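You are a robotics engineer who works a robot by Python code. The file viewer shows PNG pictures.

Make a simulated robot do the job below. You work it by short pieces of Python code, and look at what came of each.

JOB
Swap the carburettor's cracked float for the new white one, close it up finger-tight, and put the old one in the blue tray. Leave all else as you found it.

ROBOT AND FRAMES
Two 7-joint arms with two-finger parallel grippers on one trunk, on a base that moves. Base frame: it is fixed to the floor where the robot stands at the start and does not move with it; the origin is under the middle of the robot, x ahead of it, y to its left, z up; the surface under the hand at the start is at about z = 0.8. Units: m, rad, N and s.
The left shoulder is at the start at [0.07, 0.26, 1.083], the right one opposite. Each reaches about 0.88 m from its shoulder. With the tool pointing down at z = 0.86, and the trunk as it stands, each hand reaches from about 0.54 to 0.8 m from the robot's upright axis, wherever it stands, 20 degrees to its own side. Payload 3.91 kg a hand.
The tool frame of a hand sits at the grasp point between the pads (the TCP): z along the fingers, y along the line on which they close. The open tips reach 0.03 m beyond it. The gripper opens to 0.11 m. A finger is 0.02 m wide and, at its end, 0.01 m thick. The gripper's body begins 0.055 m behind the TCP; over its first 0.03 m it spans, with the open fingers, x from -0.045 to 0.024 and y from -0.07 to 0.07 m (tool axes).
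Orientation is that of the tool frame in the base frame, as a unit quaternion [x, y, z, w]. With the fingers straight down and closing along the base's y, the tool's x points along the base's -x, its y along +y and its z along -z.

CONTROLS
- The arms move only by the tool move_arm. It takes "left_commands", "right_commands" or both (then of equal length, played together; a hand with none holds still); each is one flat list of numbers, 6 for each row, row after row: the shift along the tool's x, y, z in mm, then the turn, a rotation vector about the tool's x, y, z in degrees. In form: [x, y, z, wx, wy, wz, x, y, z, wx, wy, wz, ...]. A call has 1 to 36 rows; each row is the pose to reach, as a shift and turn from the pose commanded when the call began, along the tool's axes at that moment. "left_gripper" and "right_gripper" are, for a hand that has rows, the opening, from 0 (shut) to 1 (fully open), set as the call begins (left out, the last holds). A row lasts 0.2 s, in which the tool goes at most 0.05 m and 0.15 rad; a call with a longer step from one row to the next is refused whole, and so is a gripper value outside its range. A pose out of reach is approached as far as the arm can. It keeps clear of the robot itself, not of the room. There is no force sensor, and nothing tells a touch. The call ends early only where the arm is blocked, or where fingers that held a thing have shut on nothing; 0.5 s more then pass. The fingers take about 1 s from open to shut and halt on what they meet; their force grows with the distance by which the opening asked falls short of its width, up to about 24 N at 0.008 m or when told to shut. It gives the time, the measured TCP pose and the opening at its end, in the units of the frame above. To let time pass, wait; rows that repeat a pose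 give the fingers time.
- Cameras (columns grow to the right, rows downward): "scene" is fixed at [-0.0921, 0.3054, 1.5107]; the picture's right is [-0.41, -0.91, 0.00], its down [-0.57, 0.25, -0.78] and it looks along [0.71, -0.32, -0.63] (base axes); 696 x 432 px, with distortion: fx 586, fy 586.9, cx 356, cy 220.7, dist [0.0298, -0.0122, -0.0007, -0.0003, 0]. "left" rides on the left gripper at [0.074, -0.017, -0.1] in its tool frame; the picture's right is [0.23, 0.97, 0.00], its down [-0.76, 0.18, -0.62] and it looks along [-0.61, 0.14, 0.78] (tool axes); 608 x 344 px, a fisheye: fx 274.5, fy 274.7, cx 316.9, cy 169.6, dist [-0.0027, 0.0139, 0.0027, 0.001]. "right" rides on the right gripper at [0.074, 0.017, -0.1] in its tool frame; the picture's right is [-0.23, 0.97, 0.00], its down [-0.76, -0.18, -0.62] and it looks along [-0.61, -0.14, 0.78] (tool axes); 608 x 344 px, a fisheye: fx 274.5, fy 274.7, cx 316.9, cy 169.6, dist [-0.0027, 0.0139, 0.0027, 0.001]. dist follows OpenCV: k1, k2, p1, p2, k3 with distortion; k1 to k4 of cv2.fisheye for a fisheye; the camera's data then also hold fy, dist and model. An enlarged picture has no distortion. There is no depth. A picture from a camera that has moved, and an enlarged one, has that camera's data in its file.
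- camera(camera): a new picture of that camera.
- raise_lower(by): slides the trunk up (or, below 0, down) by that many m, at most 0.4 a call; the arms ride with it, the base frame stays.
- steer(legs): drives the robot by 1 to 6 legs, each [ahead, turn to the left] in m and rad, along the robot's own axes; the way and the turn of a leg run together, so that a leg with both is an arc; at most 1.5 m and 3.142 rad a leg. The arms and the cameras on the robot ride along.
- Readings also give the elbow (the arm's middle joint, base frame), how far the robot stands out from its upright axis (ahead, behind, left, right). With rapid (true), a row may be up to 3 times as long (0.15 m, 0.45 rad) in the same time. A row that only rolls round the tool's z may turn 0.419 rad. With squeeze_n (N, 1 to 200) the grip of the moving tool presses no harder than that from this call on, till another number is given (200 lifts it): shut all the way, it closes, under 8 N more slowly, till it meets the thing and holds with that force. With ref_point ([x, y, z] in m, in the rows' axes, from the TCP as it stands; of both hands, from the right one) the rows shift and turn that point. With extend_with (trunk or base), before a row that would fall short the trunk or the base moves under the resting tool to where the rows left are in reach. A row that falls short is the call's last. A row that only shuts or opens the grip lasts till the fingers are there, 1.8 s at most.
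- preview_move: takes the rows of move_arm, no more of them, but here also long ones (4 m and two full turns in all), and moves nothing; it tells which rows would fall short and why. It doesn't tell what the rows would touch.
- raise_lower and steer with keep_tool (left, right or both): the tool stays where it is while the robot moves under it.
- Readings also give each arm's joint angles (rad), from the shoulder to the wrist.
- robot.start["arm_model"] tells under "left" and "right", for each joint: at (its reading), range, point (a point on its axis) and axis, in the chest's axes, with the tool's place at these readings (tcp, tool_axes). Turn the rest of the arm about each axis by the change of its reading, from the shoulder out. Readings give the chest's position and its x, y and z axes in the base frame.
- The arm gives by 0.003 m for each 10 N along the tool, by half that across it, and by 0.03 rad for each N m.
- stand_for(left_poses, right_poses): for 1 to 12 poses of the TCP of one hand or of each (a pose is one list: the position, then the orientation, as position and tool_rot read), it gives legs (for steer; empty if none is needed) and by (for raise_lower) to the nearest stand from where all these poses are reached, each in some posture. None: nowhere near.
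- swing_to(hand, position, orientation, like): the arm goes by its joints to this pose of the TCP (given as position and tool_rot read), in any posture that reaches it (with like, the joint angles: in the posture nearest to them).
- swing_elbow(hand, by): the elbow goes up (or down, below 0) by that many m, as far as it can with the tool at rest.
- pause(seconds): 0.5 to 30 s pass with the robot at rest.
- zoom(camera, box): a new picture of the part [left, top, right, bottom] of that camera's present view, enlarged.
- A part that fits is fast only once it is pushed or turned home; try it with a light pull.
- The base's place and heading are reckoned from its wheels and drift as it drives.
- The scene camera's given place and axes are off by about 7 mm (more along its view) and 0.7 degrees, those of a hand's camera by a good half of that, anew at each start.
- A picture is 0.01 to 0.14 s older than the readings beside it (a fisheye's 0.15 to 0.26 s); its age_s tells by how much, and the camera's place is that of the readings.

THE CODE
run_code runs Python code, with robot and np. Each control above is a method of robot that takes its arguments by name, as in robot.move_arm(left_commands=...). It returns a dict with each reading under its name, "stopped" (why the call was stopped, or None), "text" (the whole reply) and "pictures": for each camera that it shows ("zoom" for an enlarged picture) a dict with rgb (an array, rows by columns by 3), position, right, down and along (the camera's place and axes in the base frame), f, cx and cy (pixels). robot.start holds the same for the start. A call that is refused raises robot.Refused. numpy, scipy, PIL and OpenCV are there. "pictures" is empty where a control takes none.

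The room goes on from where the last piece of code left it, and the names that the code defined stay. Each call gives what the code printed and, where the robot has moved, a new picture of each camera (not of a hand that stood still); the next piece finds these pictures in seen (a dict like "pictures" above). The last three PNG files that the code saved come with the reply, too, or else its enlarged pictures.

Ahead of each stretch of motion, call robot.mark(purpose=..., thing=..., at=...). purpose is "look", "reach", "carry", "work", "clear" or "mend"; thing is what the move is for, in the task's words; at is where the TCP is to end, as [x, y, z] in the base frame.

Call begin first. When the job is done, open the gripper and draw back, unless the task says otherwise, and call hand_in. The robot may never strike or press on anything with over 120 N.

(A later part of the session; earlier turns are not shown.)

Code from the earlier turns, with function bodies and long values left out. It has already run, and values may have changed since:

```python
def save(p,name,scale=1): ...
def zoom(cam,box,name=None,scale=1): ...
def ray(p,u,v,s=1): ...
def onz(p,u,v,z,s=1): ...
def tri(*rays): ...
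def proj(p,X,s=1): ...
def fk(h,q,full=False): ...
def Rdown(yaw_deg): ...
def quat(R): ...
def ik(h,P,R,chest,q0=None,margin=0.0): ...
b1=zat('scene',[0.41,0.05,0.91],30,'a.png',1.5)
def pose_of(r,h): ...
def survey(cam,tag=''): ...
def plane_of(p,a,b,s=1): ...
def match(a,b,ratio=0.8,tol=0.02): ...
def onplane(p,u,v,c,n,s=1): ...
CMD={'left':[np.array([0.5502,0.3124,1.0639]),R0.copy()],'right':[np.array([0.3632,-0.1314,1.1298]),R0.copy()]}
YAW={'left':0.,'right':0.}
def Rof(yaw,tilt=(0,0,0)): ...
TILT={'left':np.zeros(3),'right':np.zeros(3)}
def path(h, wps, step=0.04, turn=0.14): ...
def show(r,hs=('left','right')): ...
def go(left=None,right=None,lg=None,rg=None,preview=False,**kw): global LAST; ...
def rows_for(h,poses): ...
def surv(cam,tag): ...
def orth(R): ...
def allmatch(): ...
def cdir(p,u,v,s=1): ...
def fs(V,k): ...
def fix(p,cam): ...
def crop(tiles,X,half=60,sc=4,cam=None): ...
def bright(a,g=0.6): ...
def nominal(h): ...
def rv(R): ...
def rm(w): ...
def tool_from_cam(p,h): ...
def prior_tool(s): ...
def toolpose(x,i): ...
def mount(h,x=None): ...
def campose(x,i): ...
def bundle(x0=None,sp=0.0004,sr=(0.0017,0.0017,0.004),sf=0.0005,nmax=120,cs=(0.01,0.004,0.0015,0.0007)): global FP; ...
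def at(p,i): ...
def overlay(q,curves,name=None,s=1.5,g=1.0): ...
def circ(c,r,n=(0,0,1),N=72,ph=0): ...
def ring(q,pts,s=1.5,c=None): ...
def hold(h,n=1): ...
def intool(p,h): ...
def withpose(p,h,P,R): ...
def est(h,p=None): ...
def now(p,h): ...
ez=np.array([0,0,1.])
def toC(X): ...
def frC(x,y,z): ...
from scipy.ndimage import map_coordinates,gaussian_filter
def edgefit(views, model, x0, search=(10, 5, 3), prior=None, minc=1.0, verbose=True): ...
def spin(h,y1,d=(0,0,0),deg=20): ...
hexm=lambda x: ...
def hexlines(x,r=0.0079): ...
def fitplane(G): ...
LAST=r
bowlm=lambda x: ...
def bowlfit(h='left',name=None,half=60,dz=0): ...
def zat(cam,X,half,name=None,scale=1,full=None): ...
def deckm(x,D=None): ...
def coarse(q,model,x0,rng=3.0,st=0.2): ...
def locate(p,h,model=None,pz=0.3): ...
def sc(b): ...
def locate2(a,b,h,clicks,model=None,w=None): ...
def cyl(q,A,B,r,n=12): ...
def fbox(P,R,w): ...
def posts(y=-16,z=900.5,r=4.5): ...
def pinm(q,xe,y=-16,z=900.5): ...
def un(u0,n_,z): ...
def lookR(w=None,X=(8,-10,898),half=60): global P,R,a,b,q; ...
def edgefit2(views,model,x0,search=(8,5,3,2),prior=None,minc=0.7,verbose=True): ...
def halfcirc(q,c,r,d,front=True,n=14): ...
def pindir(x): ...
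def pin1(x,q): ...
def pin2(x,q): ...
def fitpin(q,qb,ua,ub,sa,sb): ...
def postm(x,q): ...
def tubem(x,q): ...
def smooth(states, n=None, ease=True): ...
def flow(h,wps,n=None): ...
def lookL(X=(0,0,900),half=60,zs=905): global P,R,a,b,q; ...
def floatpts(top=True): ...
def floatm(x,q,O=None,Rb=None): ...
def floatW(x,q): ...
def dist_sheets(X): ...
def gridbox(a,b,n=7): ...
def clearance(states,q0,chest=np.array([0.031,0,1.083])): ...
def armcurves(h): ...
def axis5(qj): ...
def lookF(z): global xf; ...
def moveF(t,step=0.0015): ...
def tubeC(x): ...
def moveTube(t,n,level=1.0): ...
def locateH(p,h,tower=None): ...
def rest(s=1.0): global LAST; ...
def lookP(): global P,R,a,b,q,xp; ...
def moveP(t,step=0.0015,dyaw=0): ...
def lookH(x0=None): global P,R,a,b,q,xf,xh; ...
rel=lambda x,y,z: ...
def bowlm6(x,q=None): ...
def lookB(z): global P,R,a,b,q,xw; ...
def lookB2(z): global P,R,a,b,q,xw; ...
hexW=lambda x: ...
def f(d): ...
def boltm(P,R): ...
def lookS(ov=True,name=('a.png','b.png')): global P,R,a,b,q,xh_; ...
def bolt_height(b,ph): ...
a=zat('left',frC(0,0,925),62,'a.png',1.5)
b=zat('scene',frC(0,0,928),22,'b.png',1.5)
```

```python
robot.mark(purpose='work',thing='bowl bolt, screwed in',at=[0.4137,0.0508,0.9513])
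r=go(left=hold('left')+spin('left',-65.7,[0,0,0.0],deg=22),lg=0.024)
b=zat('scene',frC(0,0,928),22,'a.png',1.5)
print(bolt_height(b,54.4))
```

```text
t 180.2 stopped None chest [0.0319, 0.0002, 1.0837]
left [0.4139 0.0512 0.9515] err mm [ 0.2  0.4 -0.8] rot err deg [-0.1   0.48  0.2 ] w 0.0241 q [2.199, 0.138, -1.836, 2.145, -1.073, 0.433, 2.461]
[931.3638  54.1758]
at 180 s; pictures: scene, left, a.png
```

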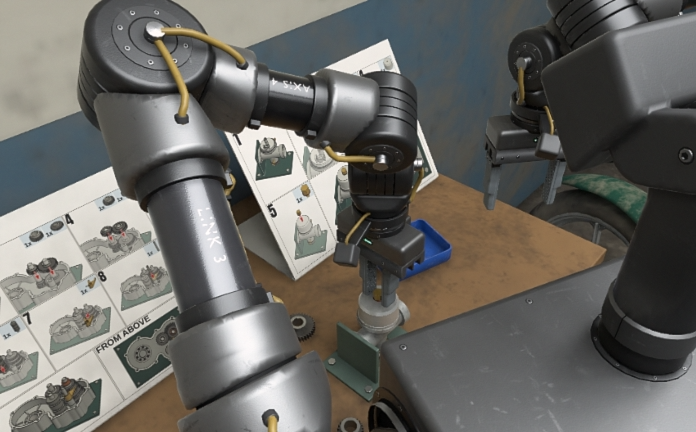

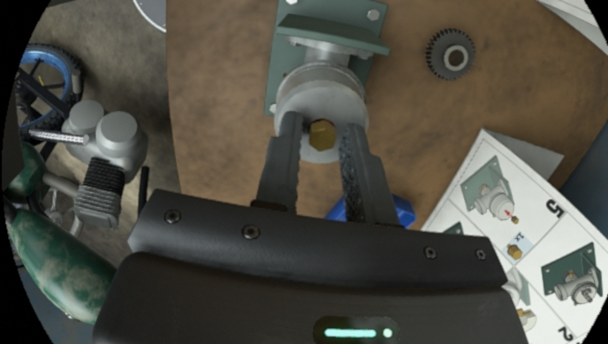

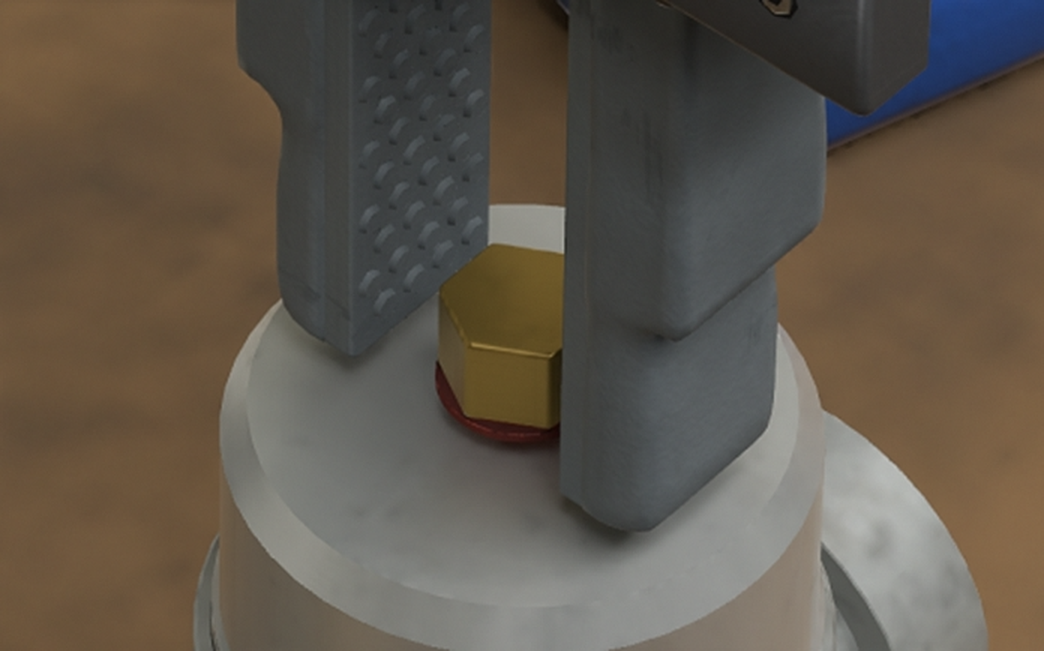

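```python
a=zat('left',frC(0,0,915),60,'a.png',1.5)
print(locate(a,'left',bowlm,pz=0.3))
```

```text
edgefit [0.38  0.96  0.167] n 290 inl 0.66
left true TCP (carb) [  0.01  -0.14 952.03] minus cmd [ 0.66 -0.74 -0.27]
({'position': array([0.3619, 0.112 , 1.0573]), 'right': array([0.792 , 0.6105, 0.0007]), 'down': array([ 0.4772, -0.6198,  0.623 ]), 'along': array([ 0.3808, -0.4931, -0.7822]), 'f': 1302.5, 'cx': 286.4, 'cy': 522.3, 'age_s': 0.156, 'rgb': array([[[112,  97,  75],
        [115,  99,  77],
        [115,  98,  76],
        ...,
        [ 60,  50,  34],
        [ 60,  50,  35],
        [ 61,  52,  36]],

       [[115,  99,  78],
        [113,  97,  75],
        [113,  97,  75],
        ...,
        [ 62,  51,  36],
        [ 61,  50,  35],
        [ 61,  50,  35]],

       [[114,  98,  77],
        [113,  97,  76],
        [114,  98,  77],
        ...,
        [ 62,  51,  36],
        [ 62,  51,  36],
        [ 62,  51,  36]],

       ...,

       [[112,  93,  69],
        [113,  94,  71],
        [113,  95,  74],
        ...,
        [ 44,  47,  46],
        [ 44,  48,  46],
        [ 45,  48,  47]],

       [[114,  95,  72],
        [114,  95,  72],
        [108,  91,  70],
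        ...,
        [ 46,  49,  47],
        [ 46,  49,  47],
        [ 45,  49,  47]],

       [[113,  94,  71],
        [113,  95,  72],
        [106,  89,  70],
        ...,
        [ 45,  48,  46],
        [ 44,  47,  45],
        [ 45,  47,  46]]], shape=(608, 608, 3), dtype=uint8)}, array([0.4133, 0.0499, 0.952 ]), array([[-0.4138,  0.9104, -0.0044],
       [ 0.9104,  0.4138, -0.0018],
       [ 0.0001, -0.0048, -1.    ]]))
at 180 s; pictures: a.png
```

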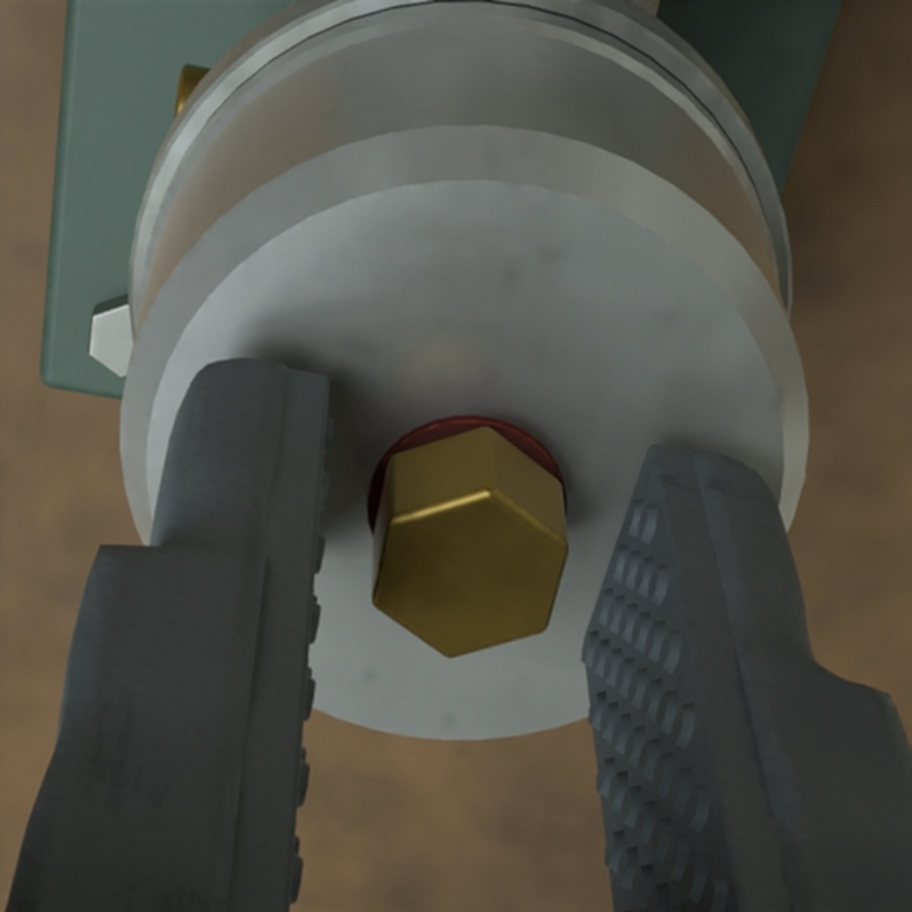

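```python
def stroke(y1,dz0=0.0,deg=20,**kw):
    P=CMD['left'][0]+np.array([0,0,dz0]);y0=YAW['left'];t=TILT['left'].copy()
    n=int(np.ceil(abs(y1-y0)/deg-1e-6))
    rows=[(P,y0,t)]*(2 if dz0 else 1)+[(P+np.array([0,0,(y1-y0)/360*0.00125*k/n]),y0+(y1-y0)*k/n,t) for k in range(1,n+1)]
    return go(left=rows,lg=0.0,**kw)
robot.mark(purpose='work',thing='bowl bolt, screwed in',at=[0.4137,0.0508,0.9528])
r=stroke(-365.7,0.0015)
b=zat('scene',frC(0,0,928),22,'a.png',1.5)
print(bolt_height(b,54.4))
```

```text
t 184.1 stopped None chest [0.0321, 0.0003, 1.0843]
left [0.4141 0.0514 0.9512] err mm [ 0.4  0.6 -1.6] rot err deg [-0.11  0.01 -0.14] w 0.013 q [2.358, 0.075, -2.051, 2.155, -0.806, 0.45, -2.749]
[930.5275  54.9644]
at 184 s; pictures: scene, left, a.png
```

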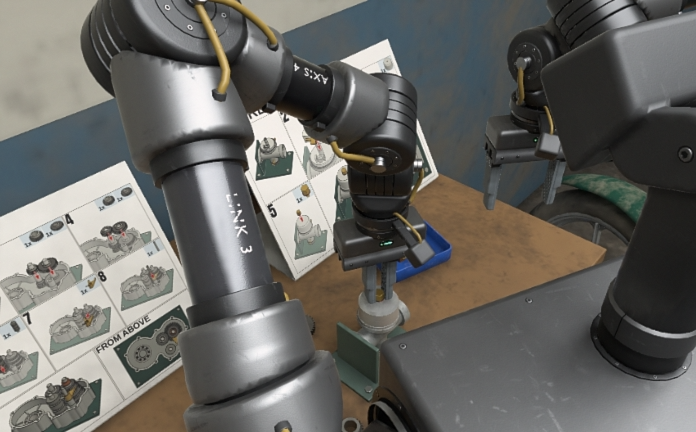

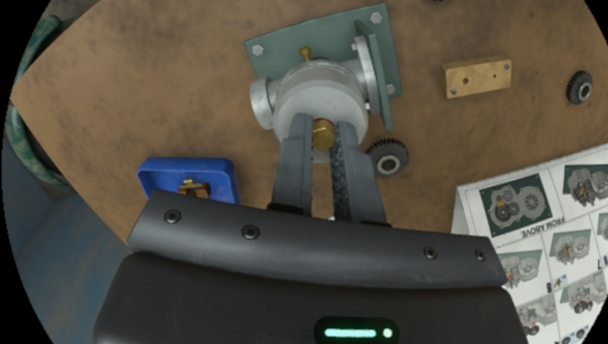

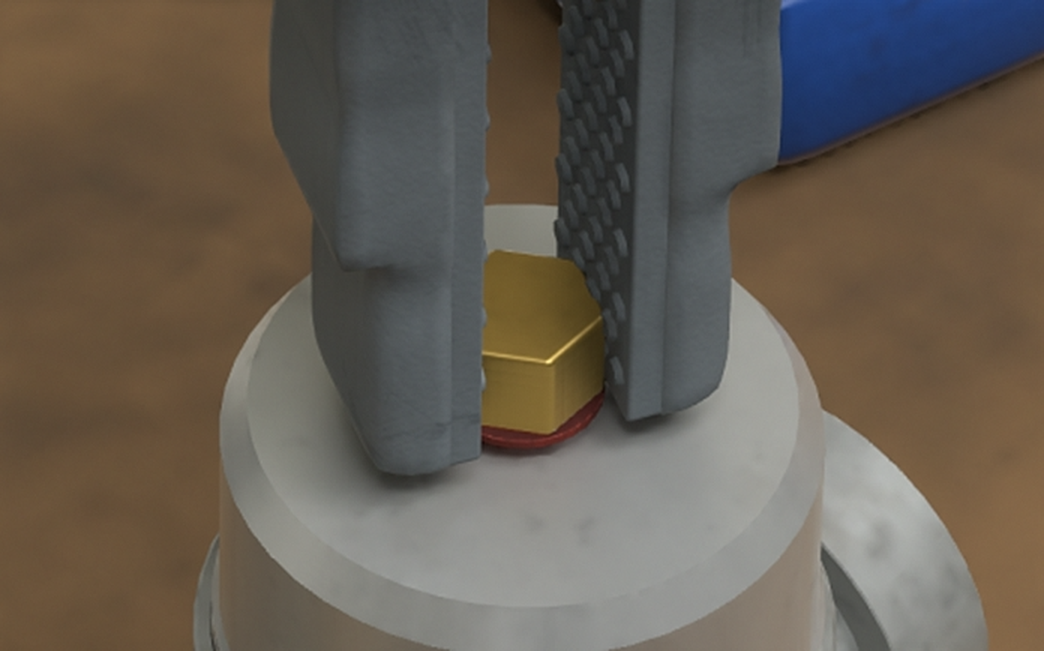

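```python
robot.mark(purpose='work',thing='bowl bolt, screwed in',at=[0.4137,0.0508,0.9528])
r=go(left=hold('left')+spin('left',-65.7,[0,0,0.0003],deg=22),lg=0.024)
b=zat('scene',frC(0,0,928),22,'b.png',1.5)
print(bolt_height(b,54.4))
a=zat('left',frC(0,0,915),60,'a.png',1.5)
_=locate(a,'left',bowlm,pz=0.3)
```

```text
t 187.7 stopped None chest [0.0303, -0.0002, 1.0821]
left [0.4146 0.0494 0.9525] err mm [ 0.9 -1.4 -0.6] rot err deg [-0.22 -0.13  0.04] w 0.0241 q [2.213, 0.133, -1.845, 2.145, -1.061, 0.433, 2.463]
[930.5378  54.2808]
edgefit [ 0.124  0.205 -0.171] n 279 inl 0.74
left true TCP (carb) [  0.91   0.6  953.24] minus cmd [1.56 0.   0.18]
at 188 s; pictures: scene, left, b.png, a.png
```

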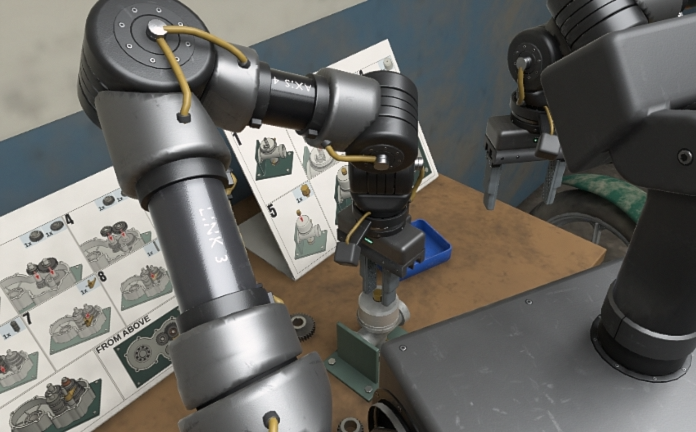

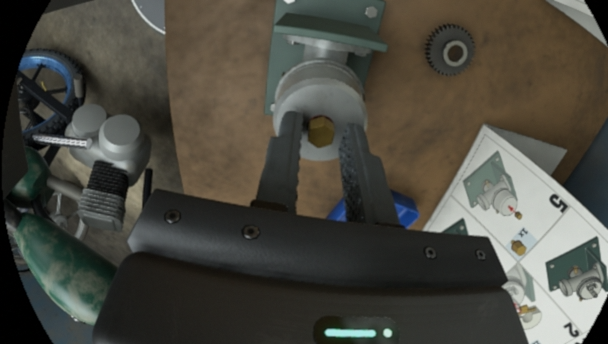

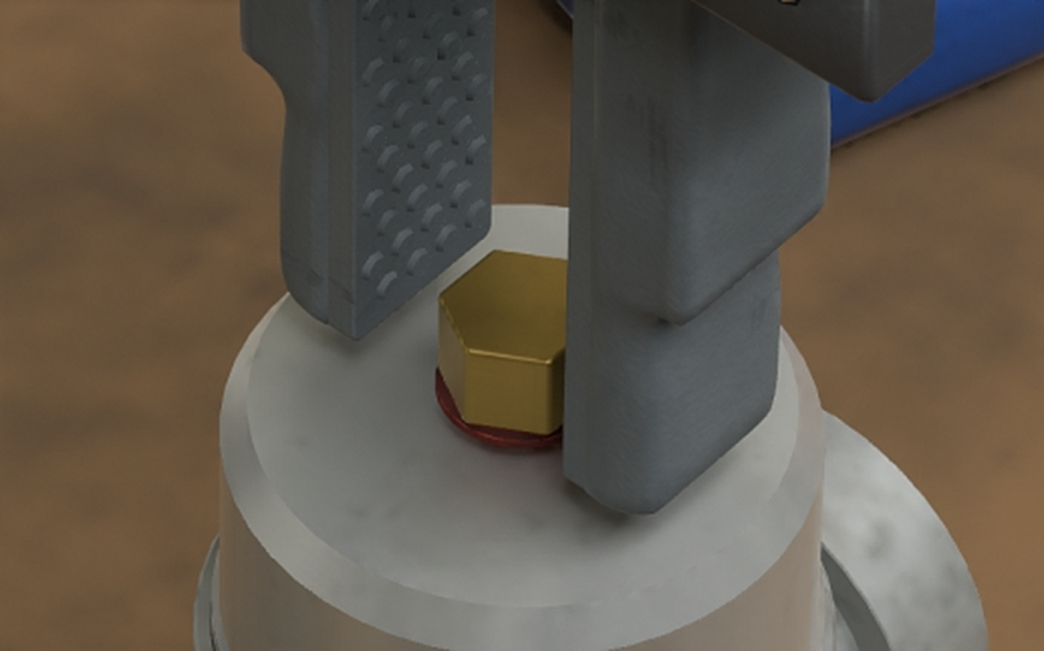

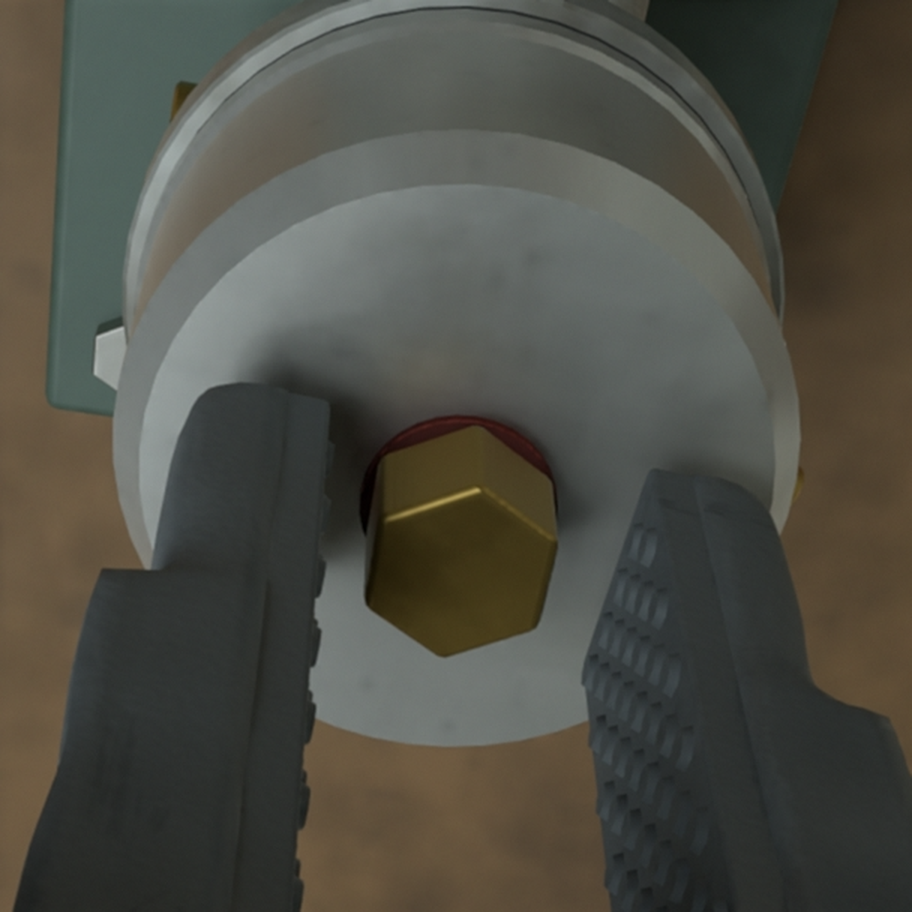

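```python
robot.mark(purpose='work',thing='bowl bolt, screwed in',at=[0.4137,0.0508,0.952])
r=stroke(-365.7)
b=zat('scene',frC(0,0,928),22,'a.png',1.5)
print(bolt_height(b,54.4),CMD['left'][0])
```

```text
t 191.8 stopped None chest [0.0308, 0.0005, 1.0835]
left [0.4165 0.0505 0.9536] err mm [ 2.8 -0.3  1.6] rot err deg [ 0.12  0.11 -0.14] w 0.013 q [2.368, 0.068, -2.065, 2.15, -0.792, 0.459, -2.749]
[929.8063  54.0673] [0.4137 0.0508 0.952 ]
at 192 s; pictures: scene, left, a.png
```

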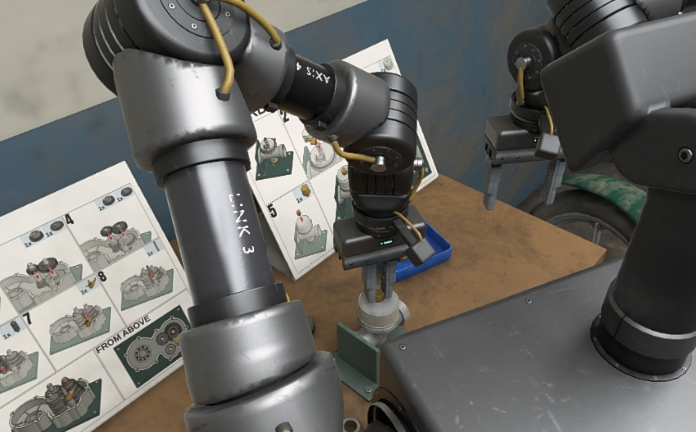

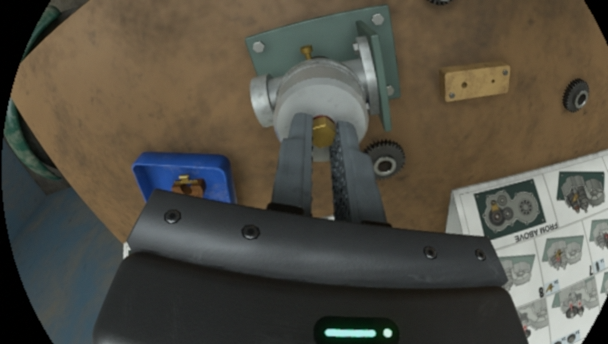

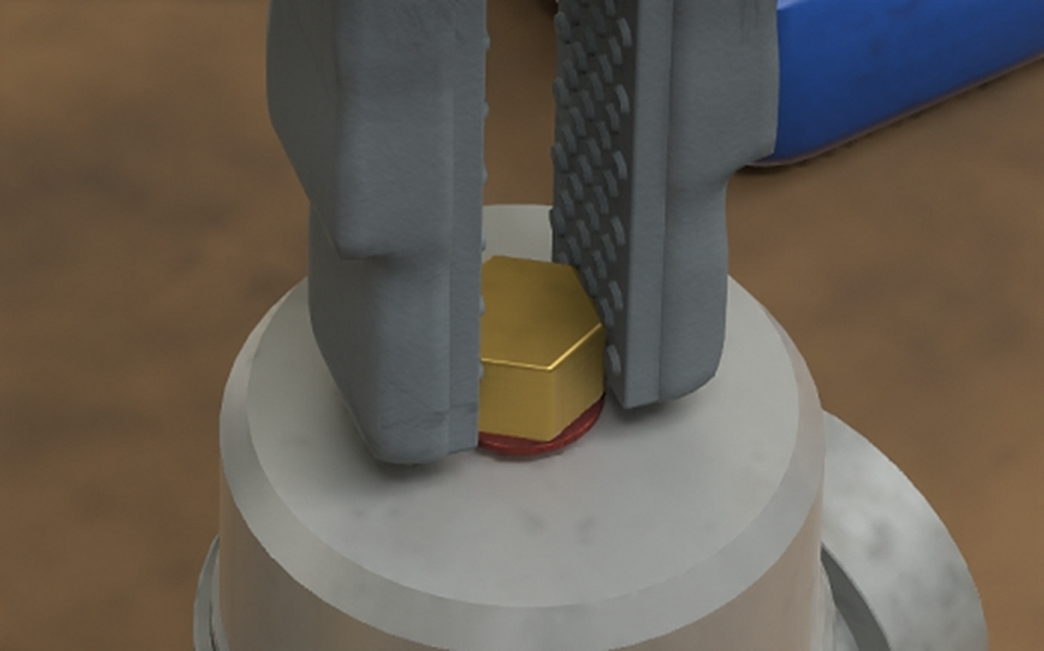

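```python
robot.mark(purpose='work',thing='bowl bolt, screwed in',at=[0.4135,0.0508,0.9517])
r=go(left=hold('left')+spin('left',-65.7,[-0.0003,0,-0.0003],deg=22),lg=0.024)
b=zat('scene',frC(0,0,928),22,'b.png',1.5)
print(bolt_height(b,54.4))
a=zat('left',frC(0,0,915),60,'a.png',1.5)
_=locate(a,'left',bowlm,pz=0.3)
```

```text
t 195.5 stopped None chest [0.0306, 0.0002, 1.0836]
left [0.4142 0.0505 0.9519] err mm [ 0.8 -0.3  0.2] rot err deg [ 0.03 -0.16  0.1 ] w 0.0239 q [2.208, 0.131, -1.847, 2.15, -1.061, 0.426, 2.468]
[929.8402  53.5203]
edgefit [ 0.971  0.552 -0.073] n 266 inl 0.78
left true TCP (carb) [ -0.13  -0.46 951.88] minus cmd [ 0.65 -0.78  0.16]
at 195 s; pictures: scene, left, b.png, a.png
```

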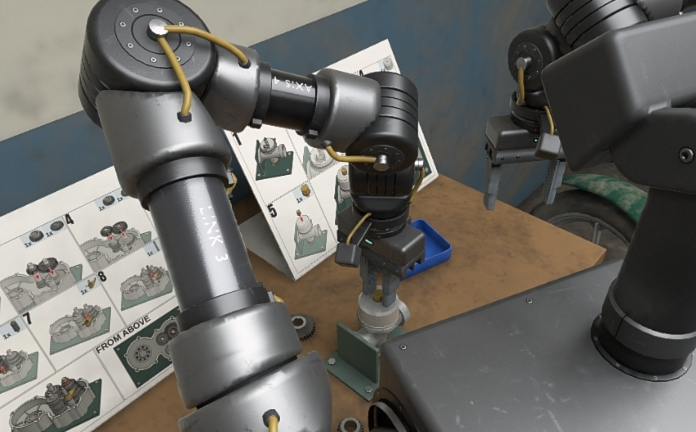

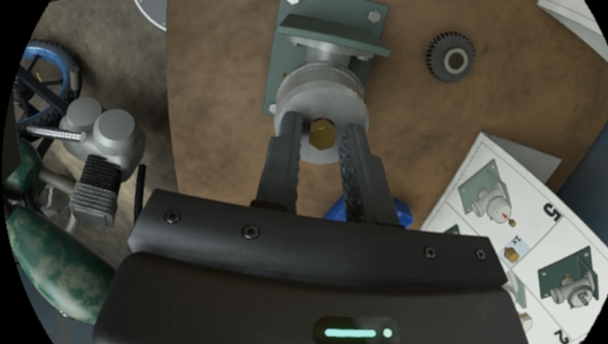

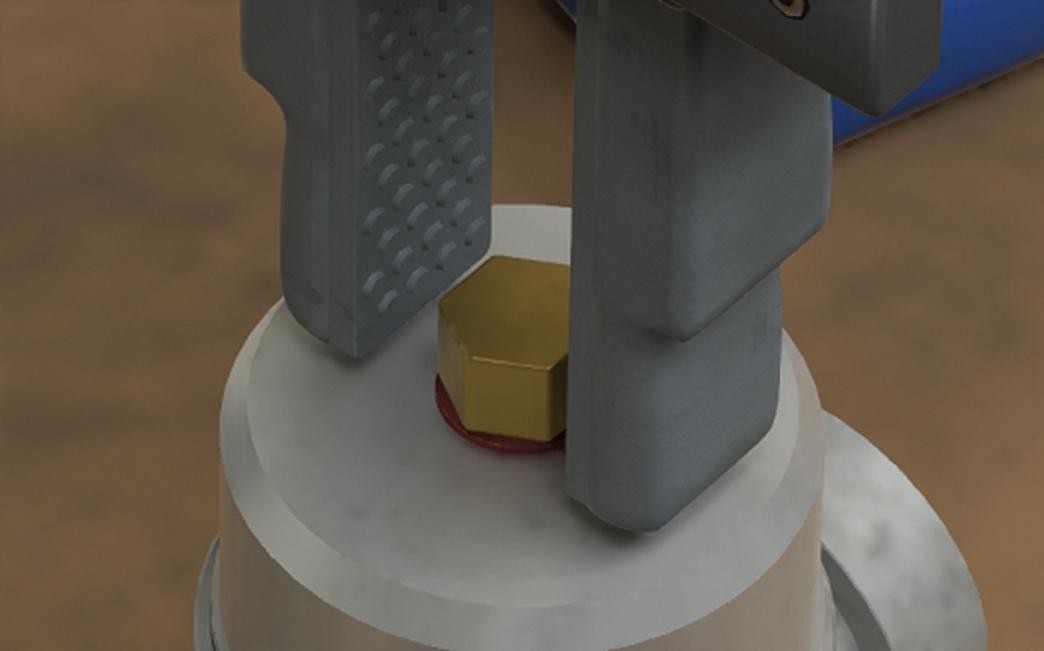

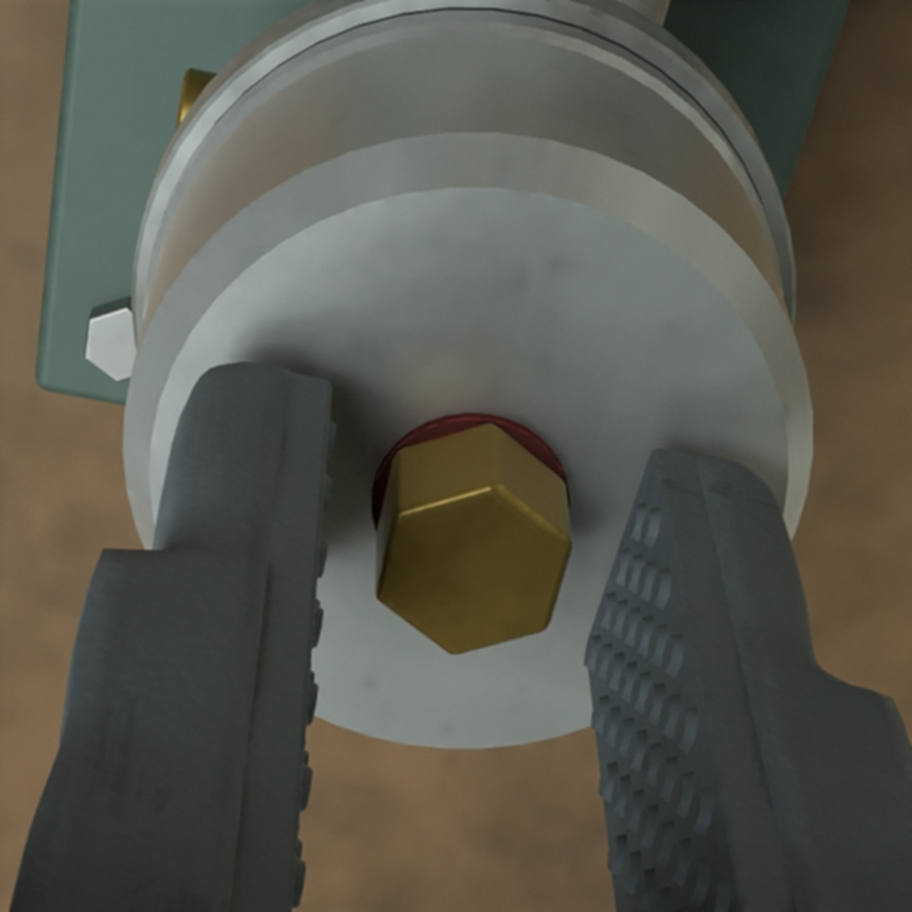

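```python
def stroke(y1,deg=20,grip=True,pitch=0.001,**kw):
    return go(left=(hold('left') if grip else [])+spin('left',y1,[0,0,(y1-YAW['left'])/360*pitch],deg=deg),lg=0.0,**kw)
robot.mark(purpose='work',thing='bowl bolt, screwed in',at=[0.4134,0.0508,0.9509])
r=stroke(-365.7)
b=zat('scene',frC(0,0,928),22,'a.png',1.5)
print(bolt_height(b,54.4),CMD['left'][0])
```

```text
t 199.4 stopped None chest [0.0305, 0.0005, 1.0836]
left [0.4138 0.0518 0.9507] err mm [ 0.4  1.  -0.2] rot err deg [ 0.24  0.22 -0.14] w 0.0128 q [2.356, 0.072, -2.051, 2.154, -0.808, 0.452, -2.747]
[928.8553  54.3474] [0.4134 0.0508 0.9509]
at 199 s; pictures: scene, left, a.png
```

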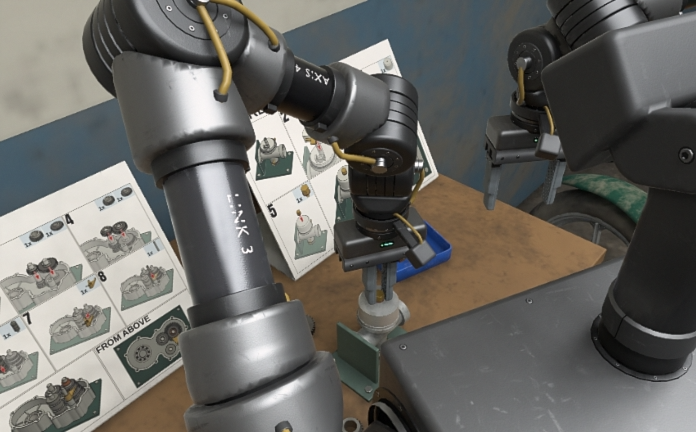

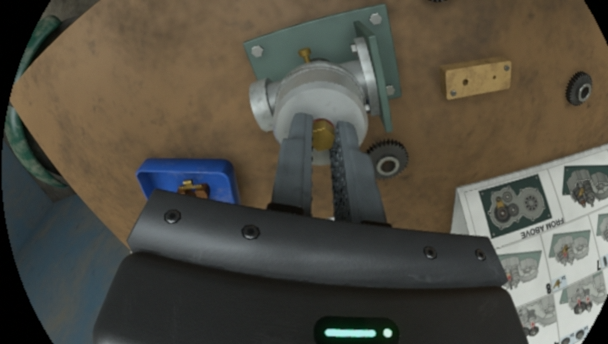

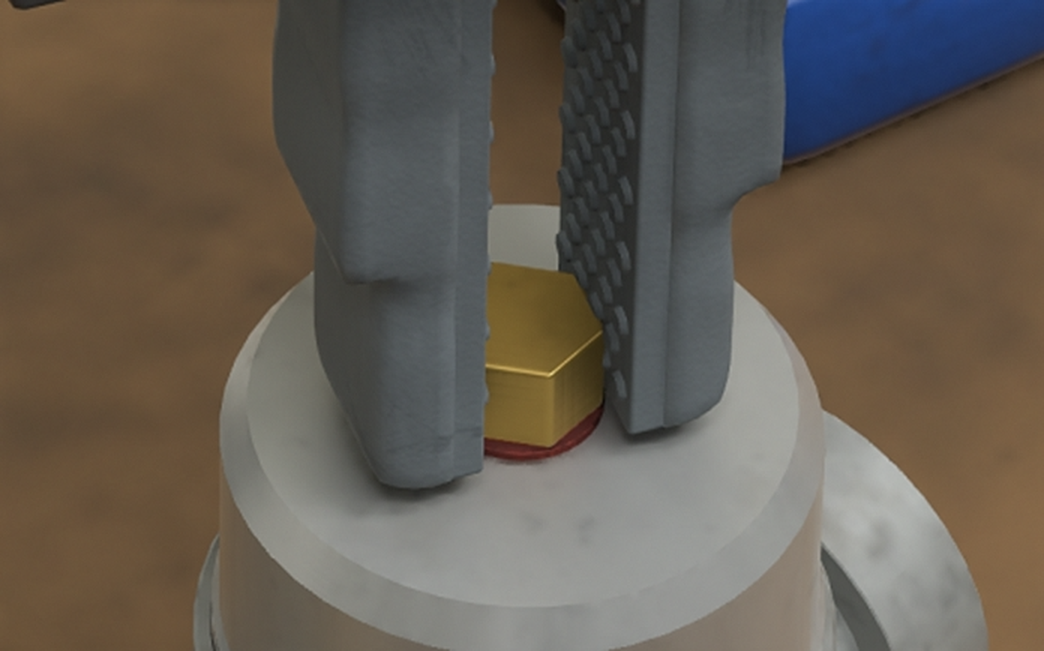

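```python
robot.mark(purpose='work',thing='bowl bolt, screwed in',at=[0.4135,0.0509,0.9512])
r=go(left=hold('left')+spin('left',-65.7,[0.0001,0.0001,0.0003],deg=22),lg=0.024)
b=zat('scene',frC(0,0,928),22,'b.png',1.5)
print(bolt_height(b,54.4))
a=zat('left',frC(0,0,915),60,'a.png',1.5)
_=locate(a,'left',bowlm,pz=0.3)
```

```text
t 203.3 stopped None chest [0.0305, 0.0003, 1.0836]
left [0.4146 0.0503 0.9509] err mm [ 1.1 -0.6 -0.3] rot err deg [-0.22 -0.13  0.04] w 0.0238 q [2.21, 0.133, -1.852, 2.15, -1.056, 0.424, 2.468]
[928.8883  53.4099]
edgefit [ 1.344  0.253 -0.243] n 259 inl 0.8
left true TCP (carb) [ -0.4   -0.61 951.52] minus cmd [ 0.42 -1.07  0.33]
at 203 s; pictures: scene, left, b.png, a.png
```

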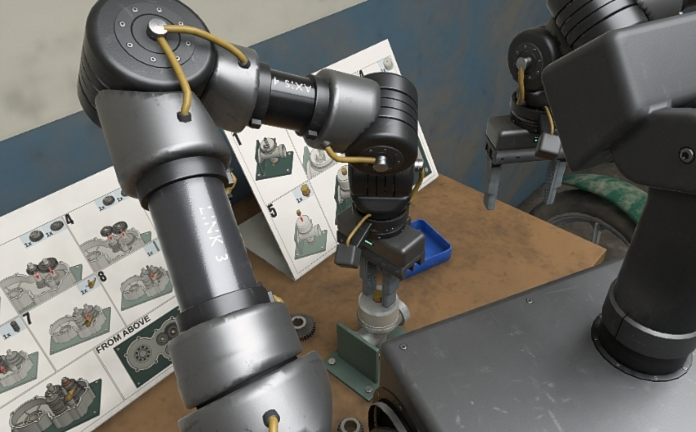

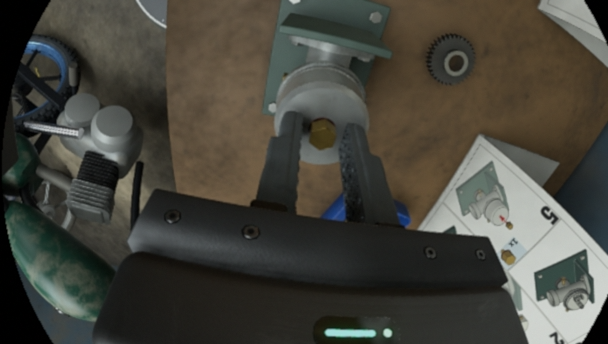

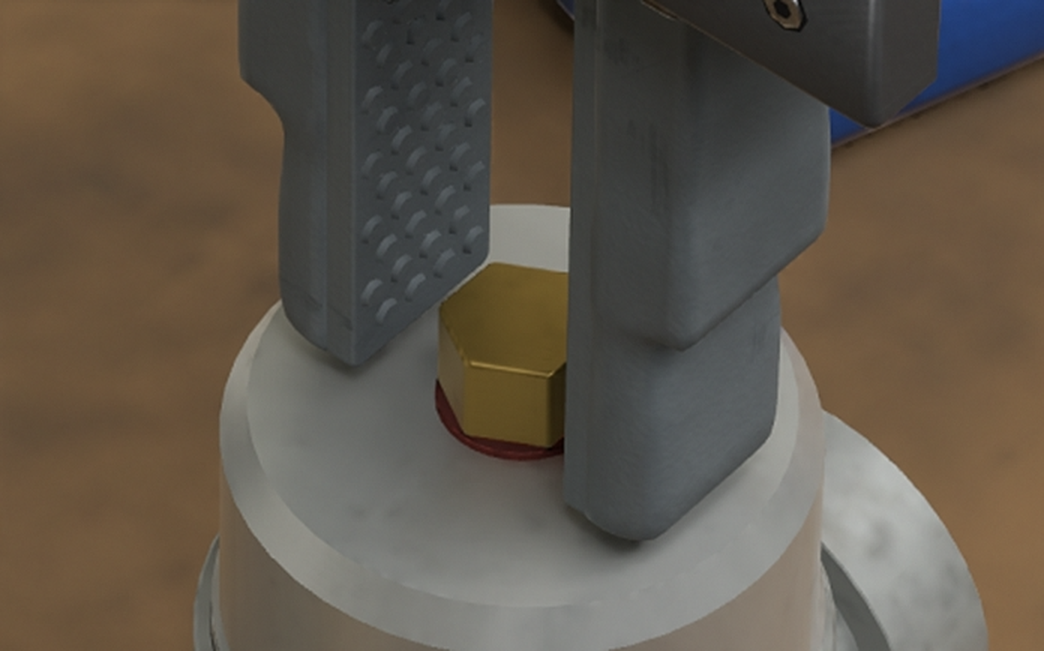

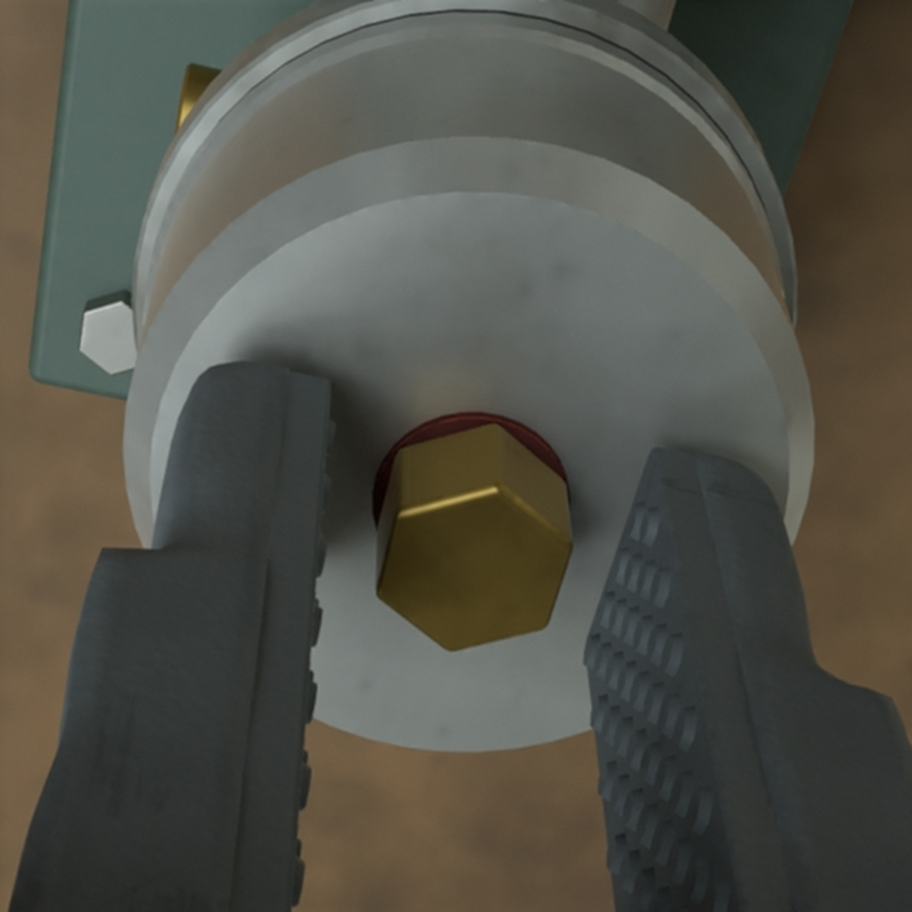

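```python
robot.mark(purpose='work',thing='bowl bolt, turned finger-tight',at=[0.4135,0.0509,0.9507])
r=stroke(-195.7,deg=19)
b=zat('scene',frC(0,0,928),22,'a.png',1.5)
print(bolt_height(b,44.4),bolt_height(b,54.4),CMD['left'][0])
```

```text
t 205.8 stopped None chest [0.031, 0.0005, 1.0832]
left [0.4153 0.0503 0.9496] err mm [ 1.8 -0.6 -1.2] rot err deg [ 0.02  0.11 -0.04] w 0.013 q [2.265, 0.112, -1.925, 2.15, -0.967, 0.438, 0.201]
[928.5775  44.9592] [928.5609  44.0207] [0.4135 0.0509 0.9508]
at 206 s; pictures: scene, left, a.png
```

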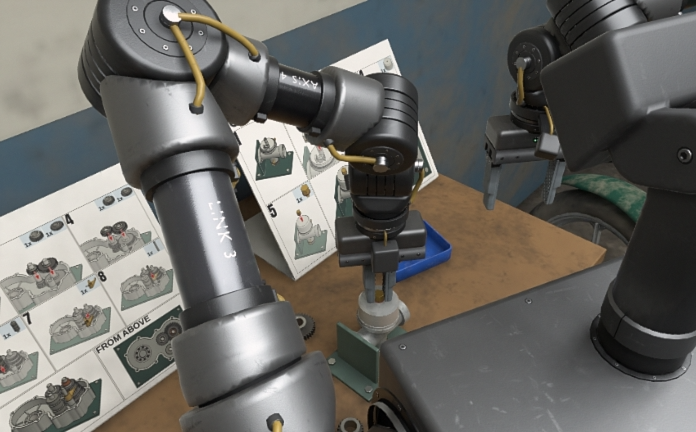

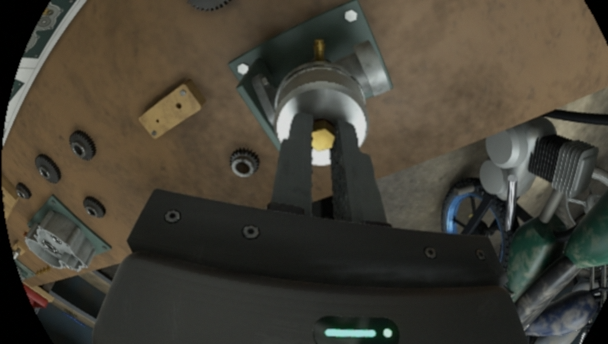

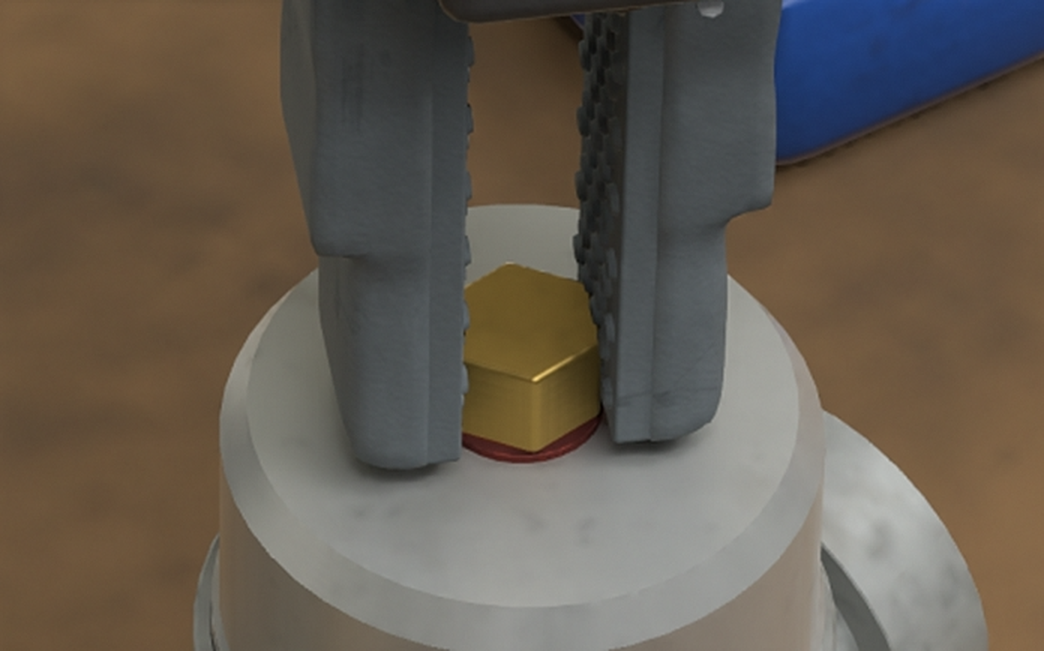

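```python
r=stroke(-255.7,deg=10,grip=False,pitch=0.0005)
b=zat('scene',frC(0,0,928),22,'b.png',1.5)
a=zat('left',frC(0,0,925),30,'a.png',1.5)
print(bolt_height(b,44.4),bolt_height(b,54.4),CMD['left'][0])
```

```text
t 207.3 stopped None chest [0.0303, 0.0002, 1.0834]
left [0.4151 0.05   0.9494] err mm [ 1.6 -0.9 -1.3] rot err deg [ 0.05  0.25 -0.08] w 0.013 q [2.306, 0.096, -1.983, 2.15, -0.895, 0.445, -0.84]
[928.1972  43.4384] [928.5883  56.8035] [0.4135 0.0509 0.9507]
at 207 s; pictures: scene, left, b.png, a.png
```

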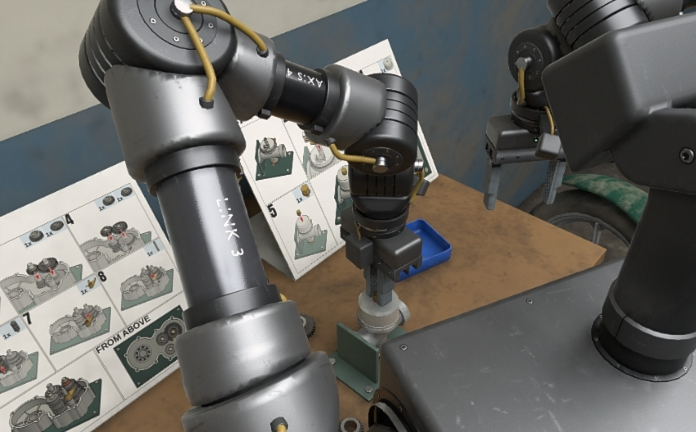

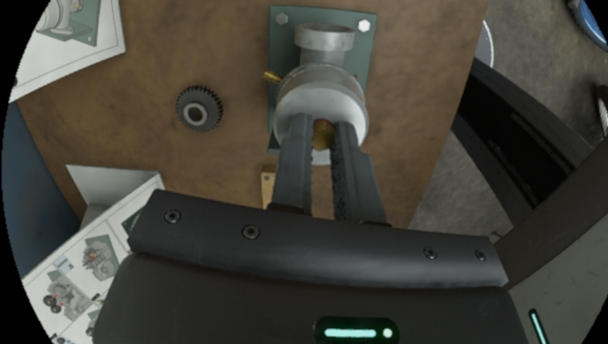

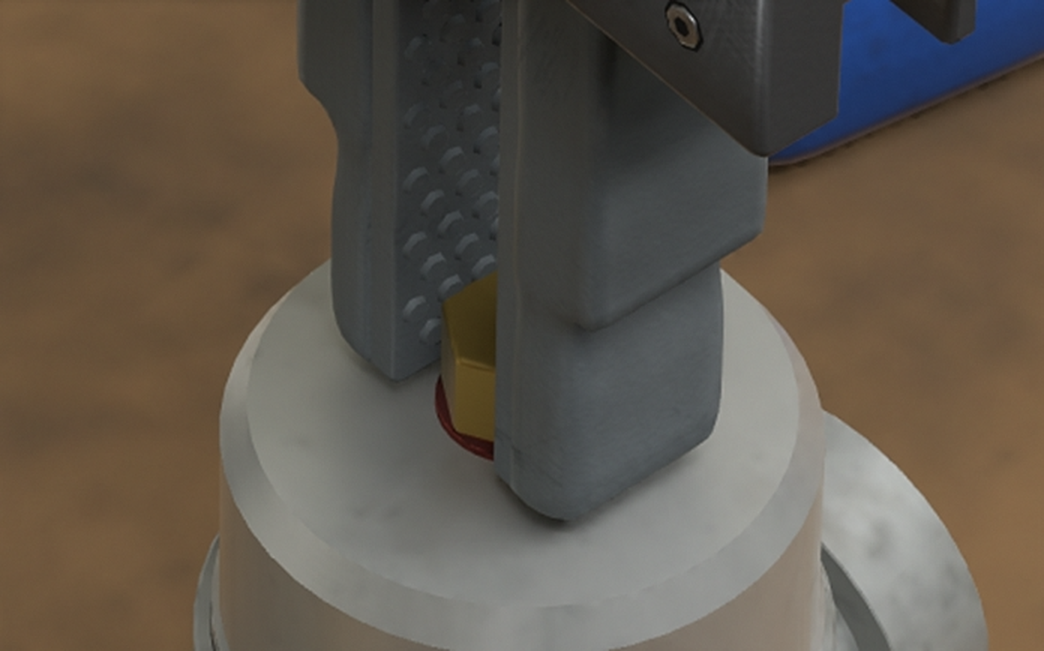

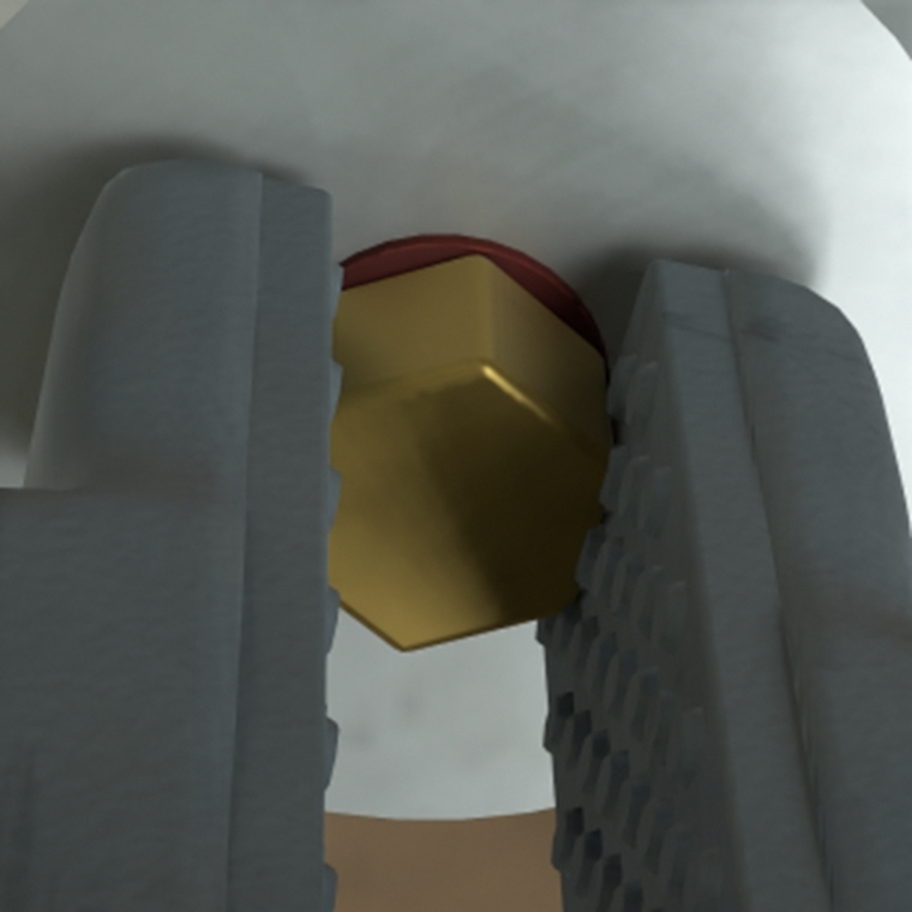

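```python
r=stroke(-285.7,deg=8,grip=False,pitch=0.0)
b=zat('scene',frC(0,0,928),22,'b.png',1.5)
a=zat('left',frC(0,0,925),30,'a.png',1.5)
```

```text
t 208.5 stopped None chest [0.0304, 0.0002, 1.0834]
left [0.4148 0.05   0.9493] err mm [ 1.3 -0.9 -1.4] rot err deg [ 0.18  0.14 -0.08] w 0.013 q [2.311, 0.093, -1.99, 2.15, -0.887, 0.447, -1.361]
at 208 s; pictures: scene, left, b.png, a.png
```

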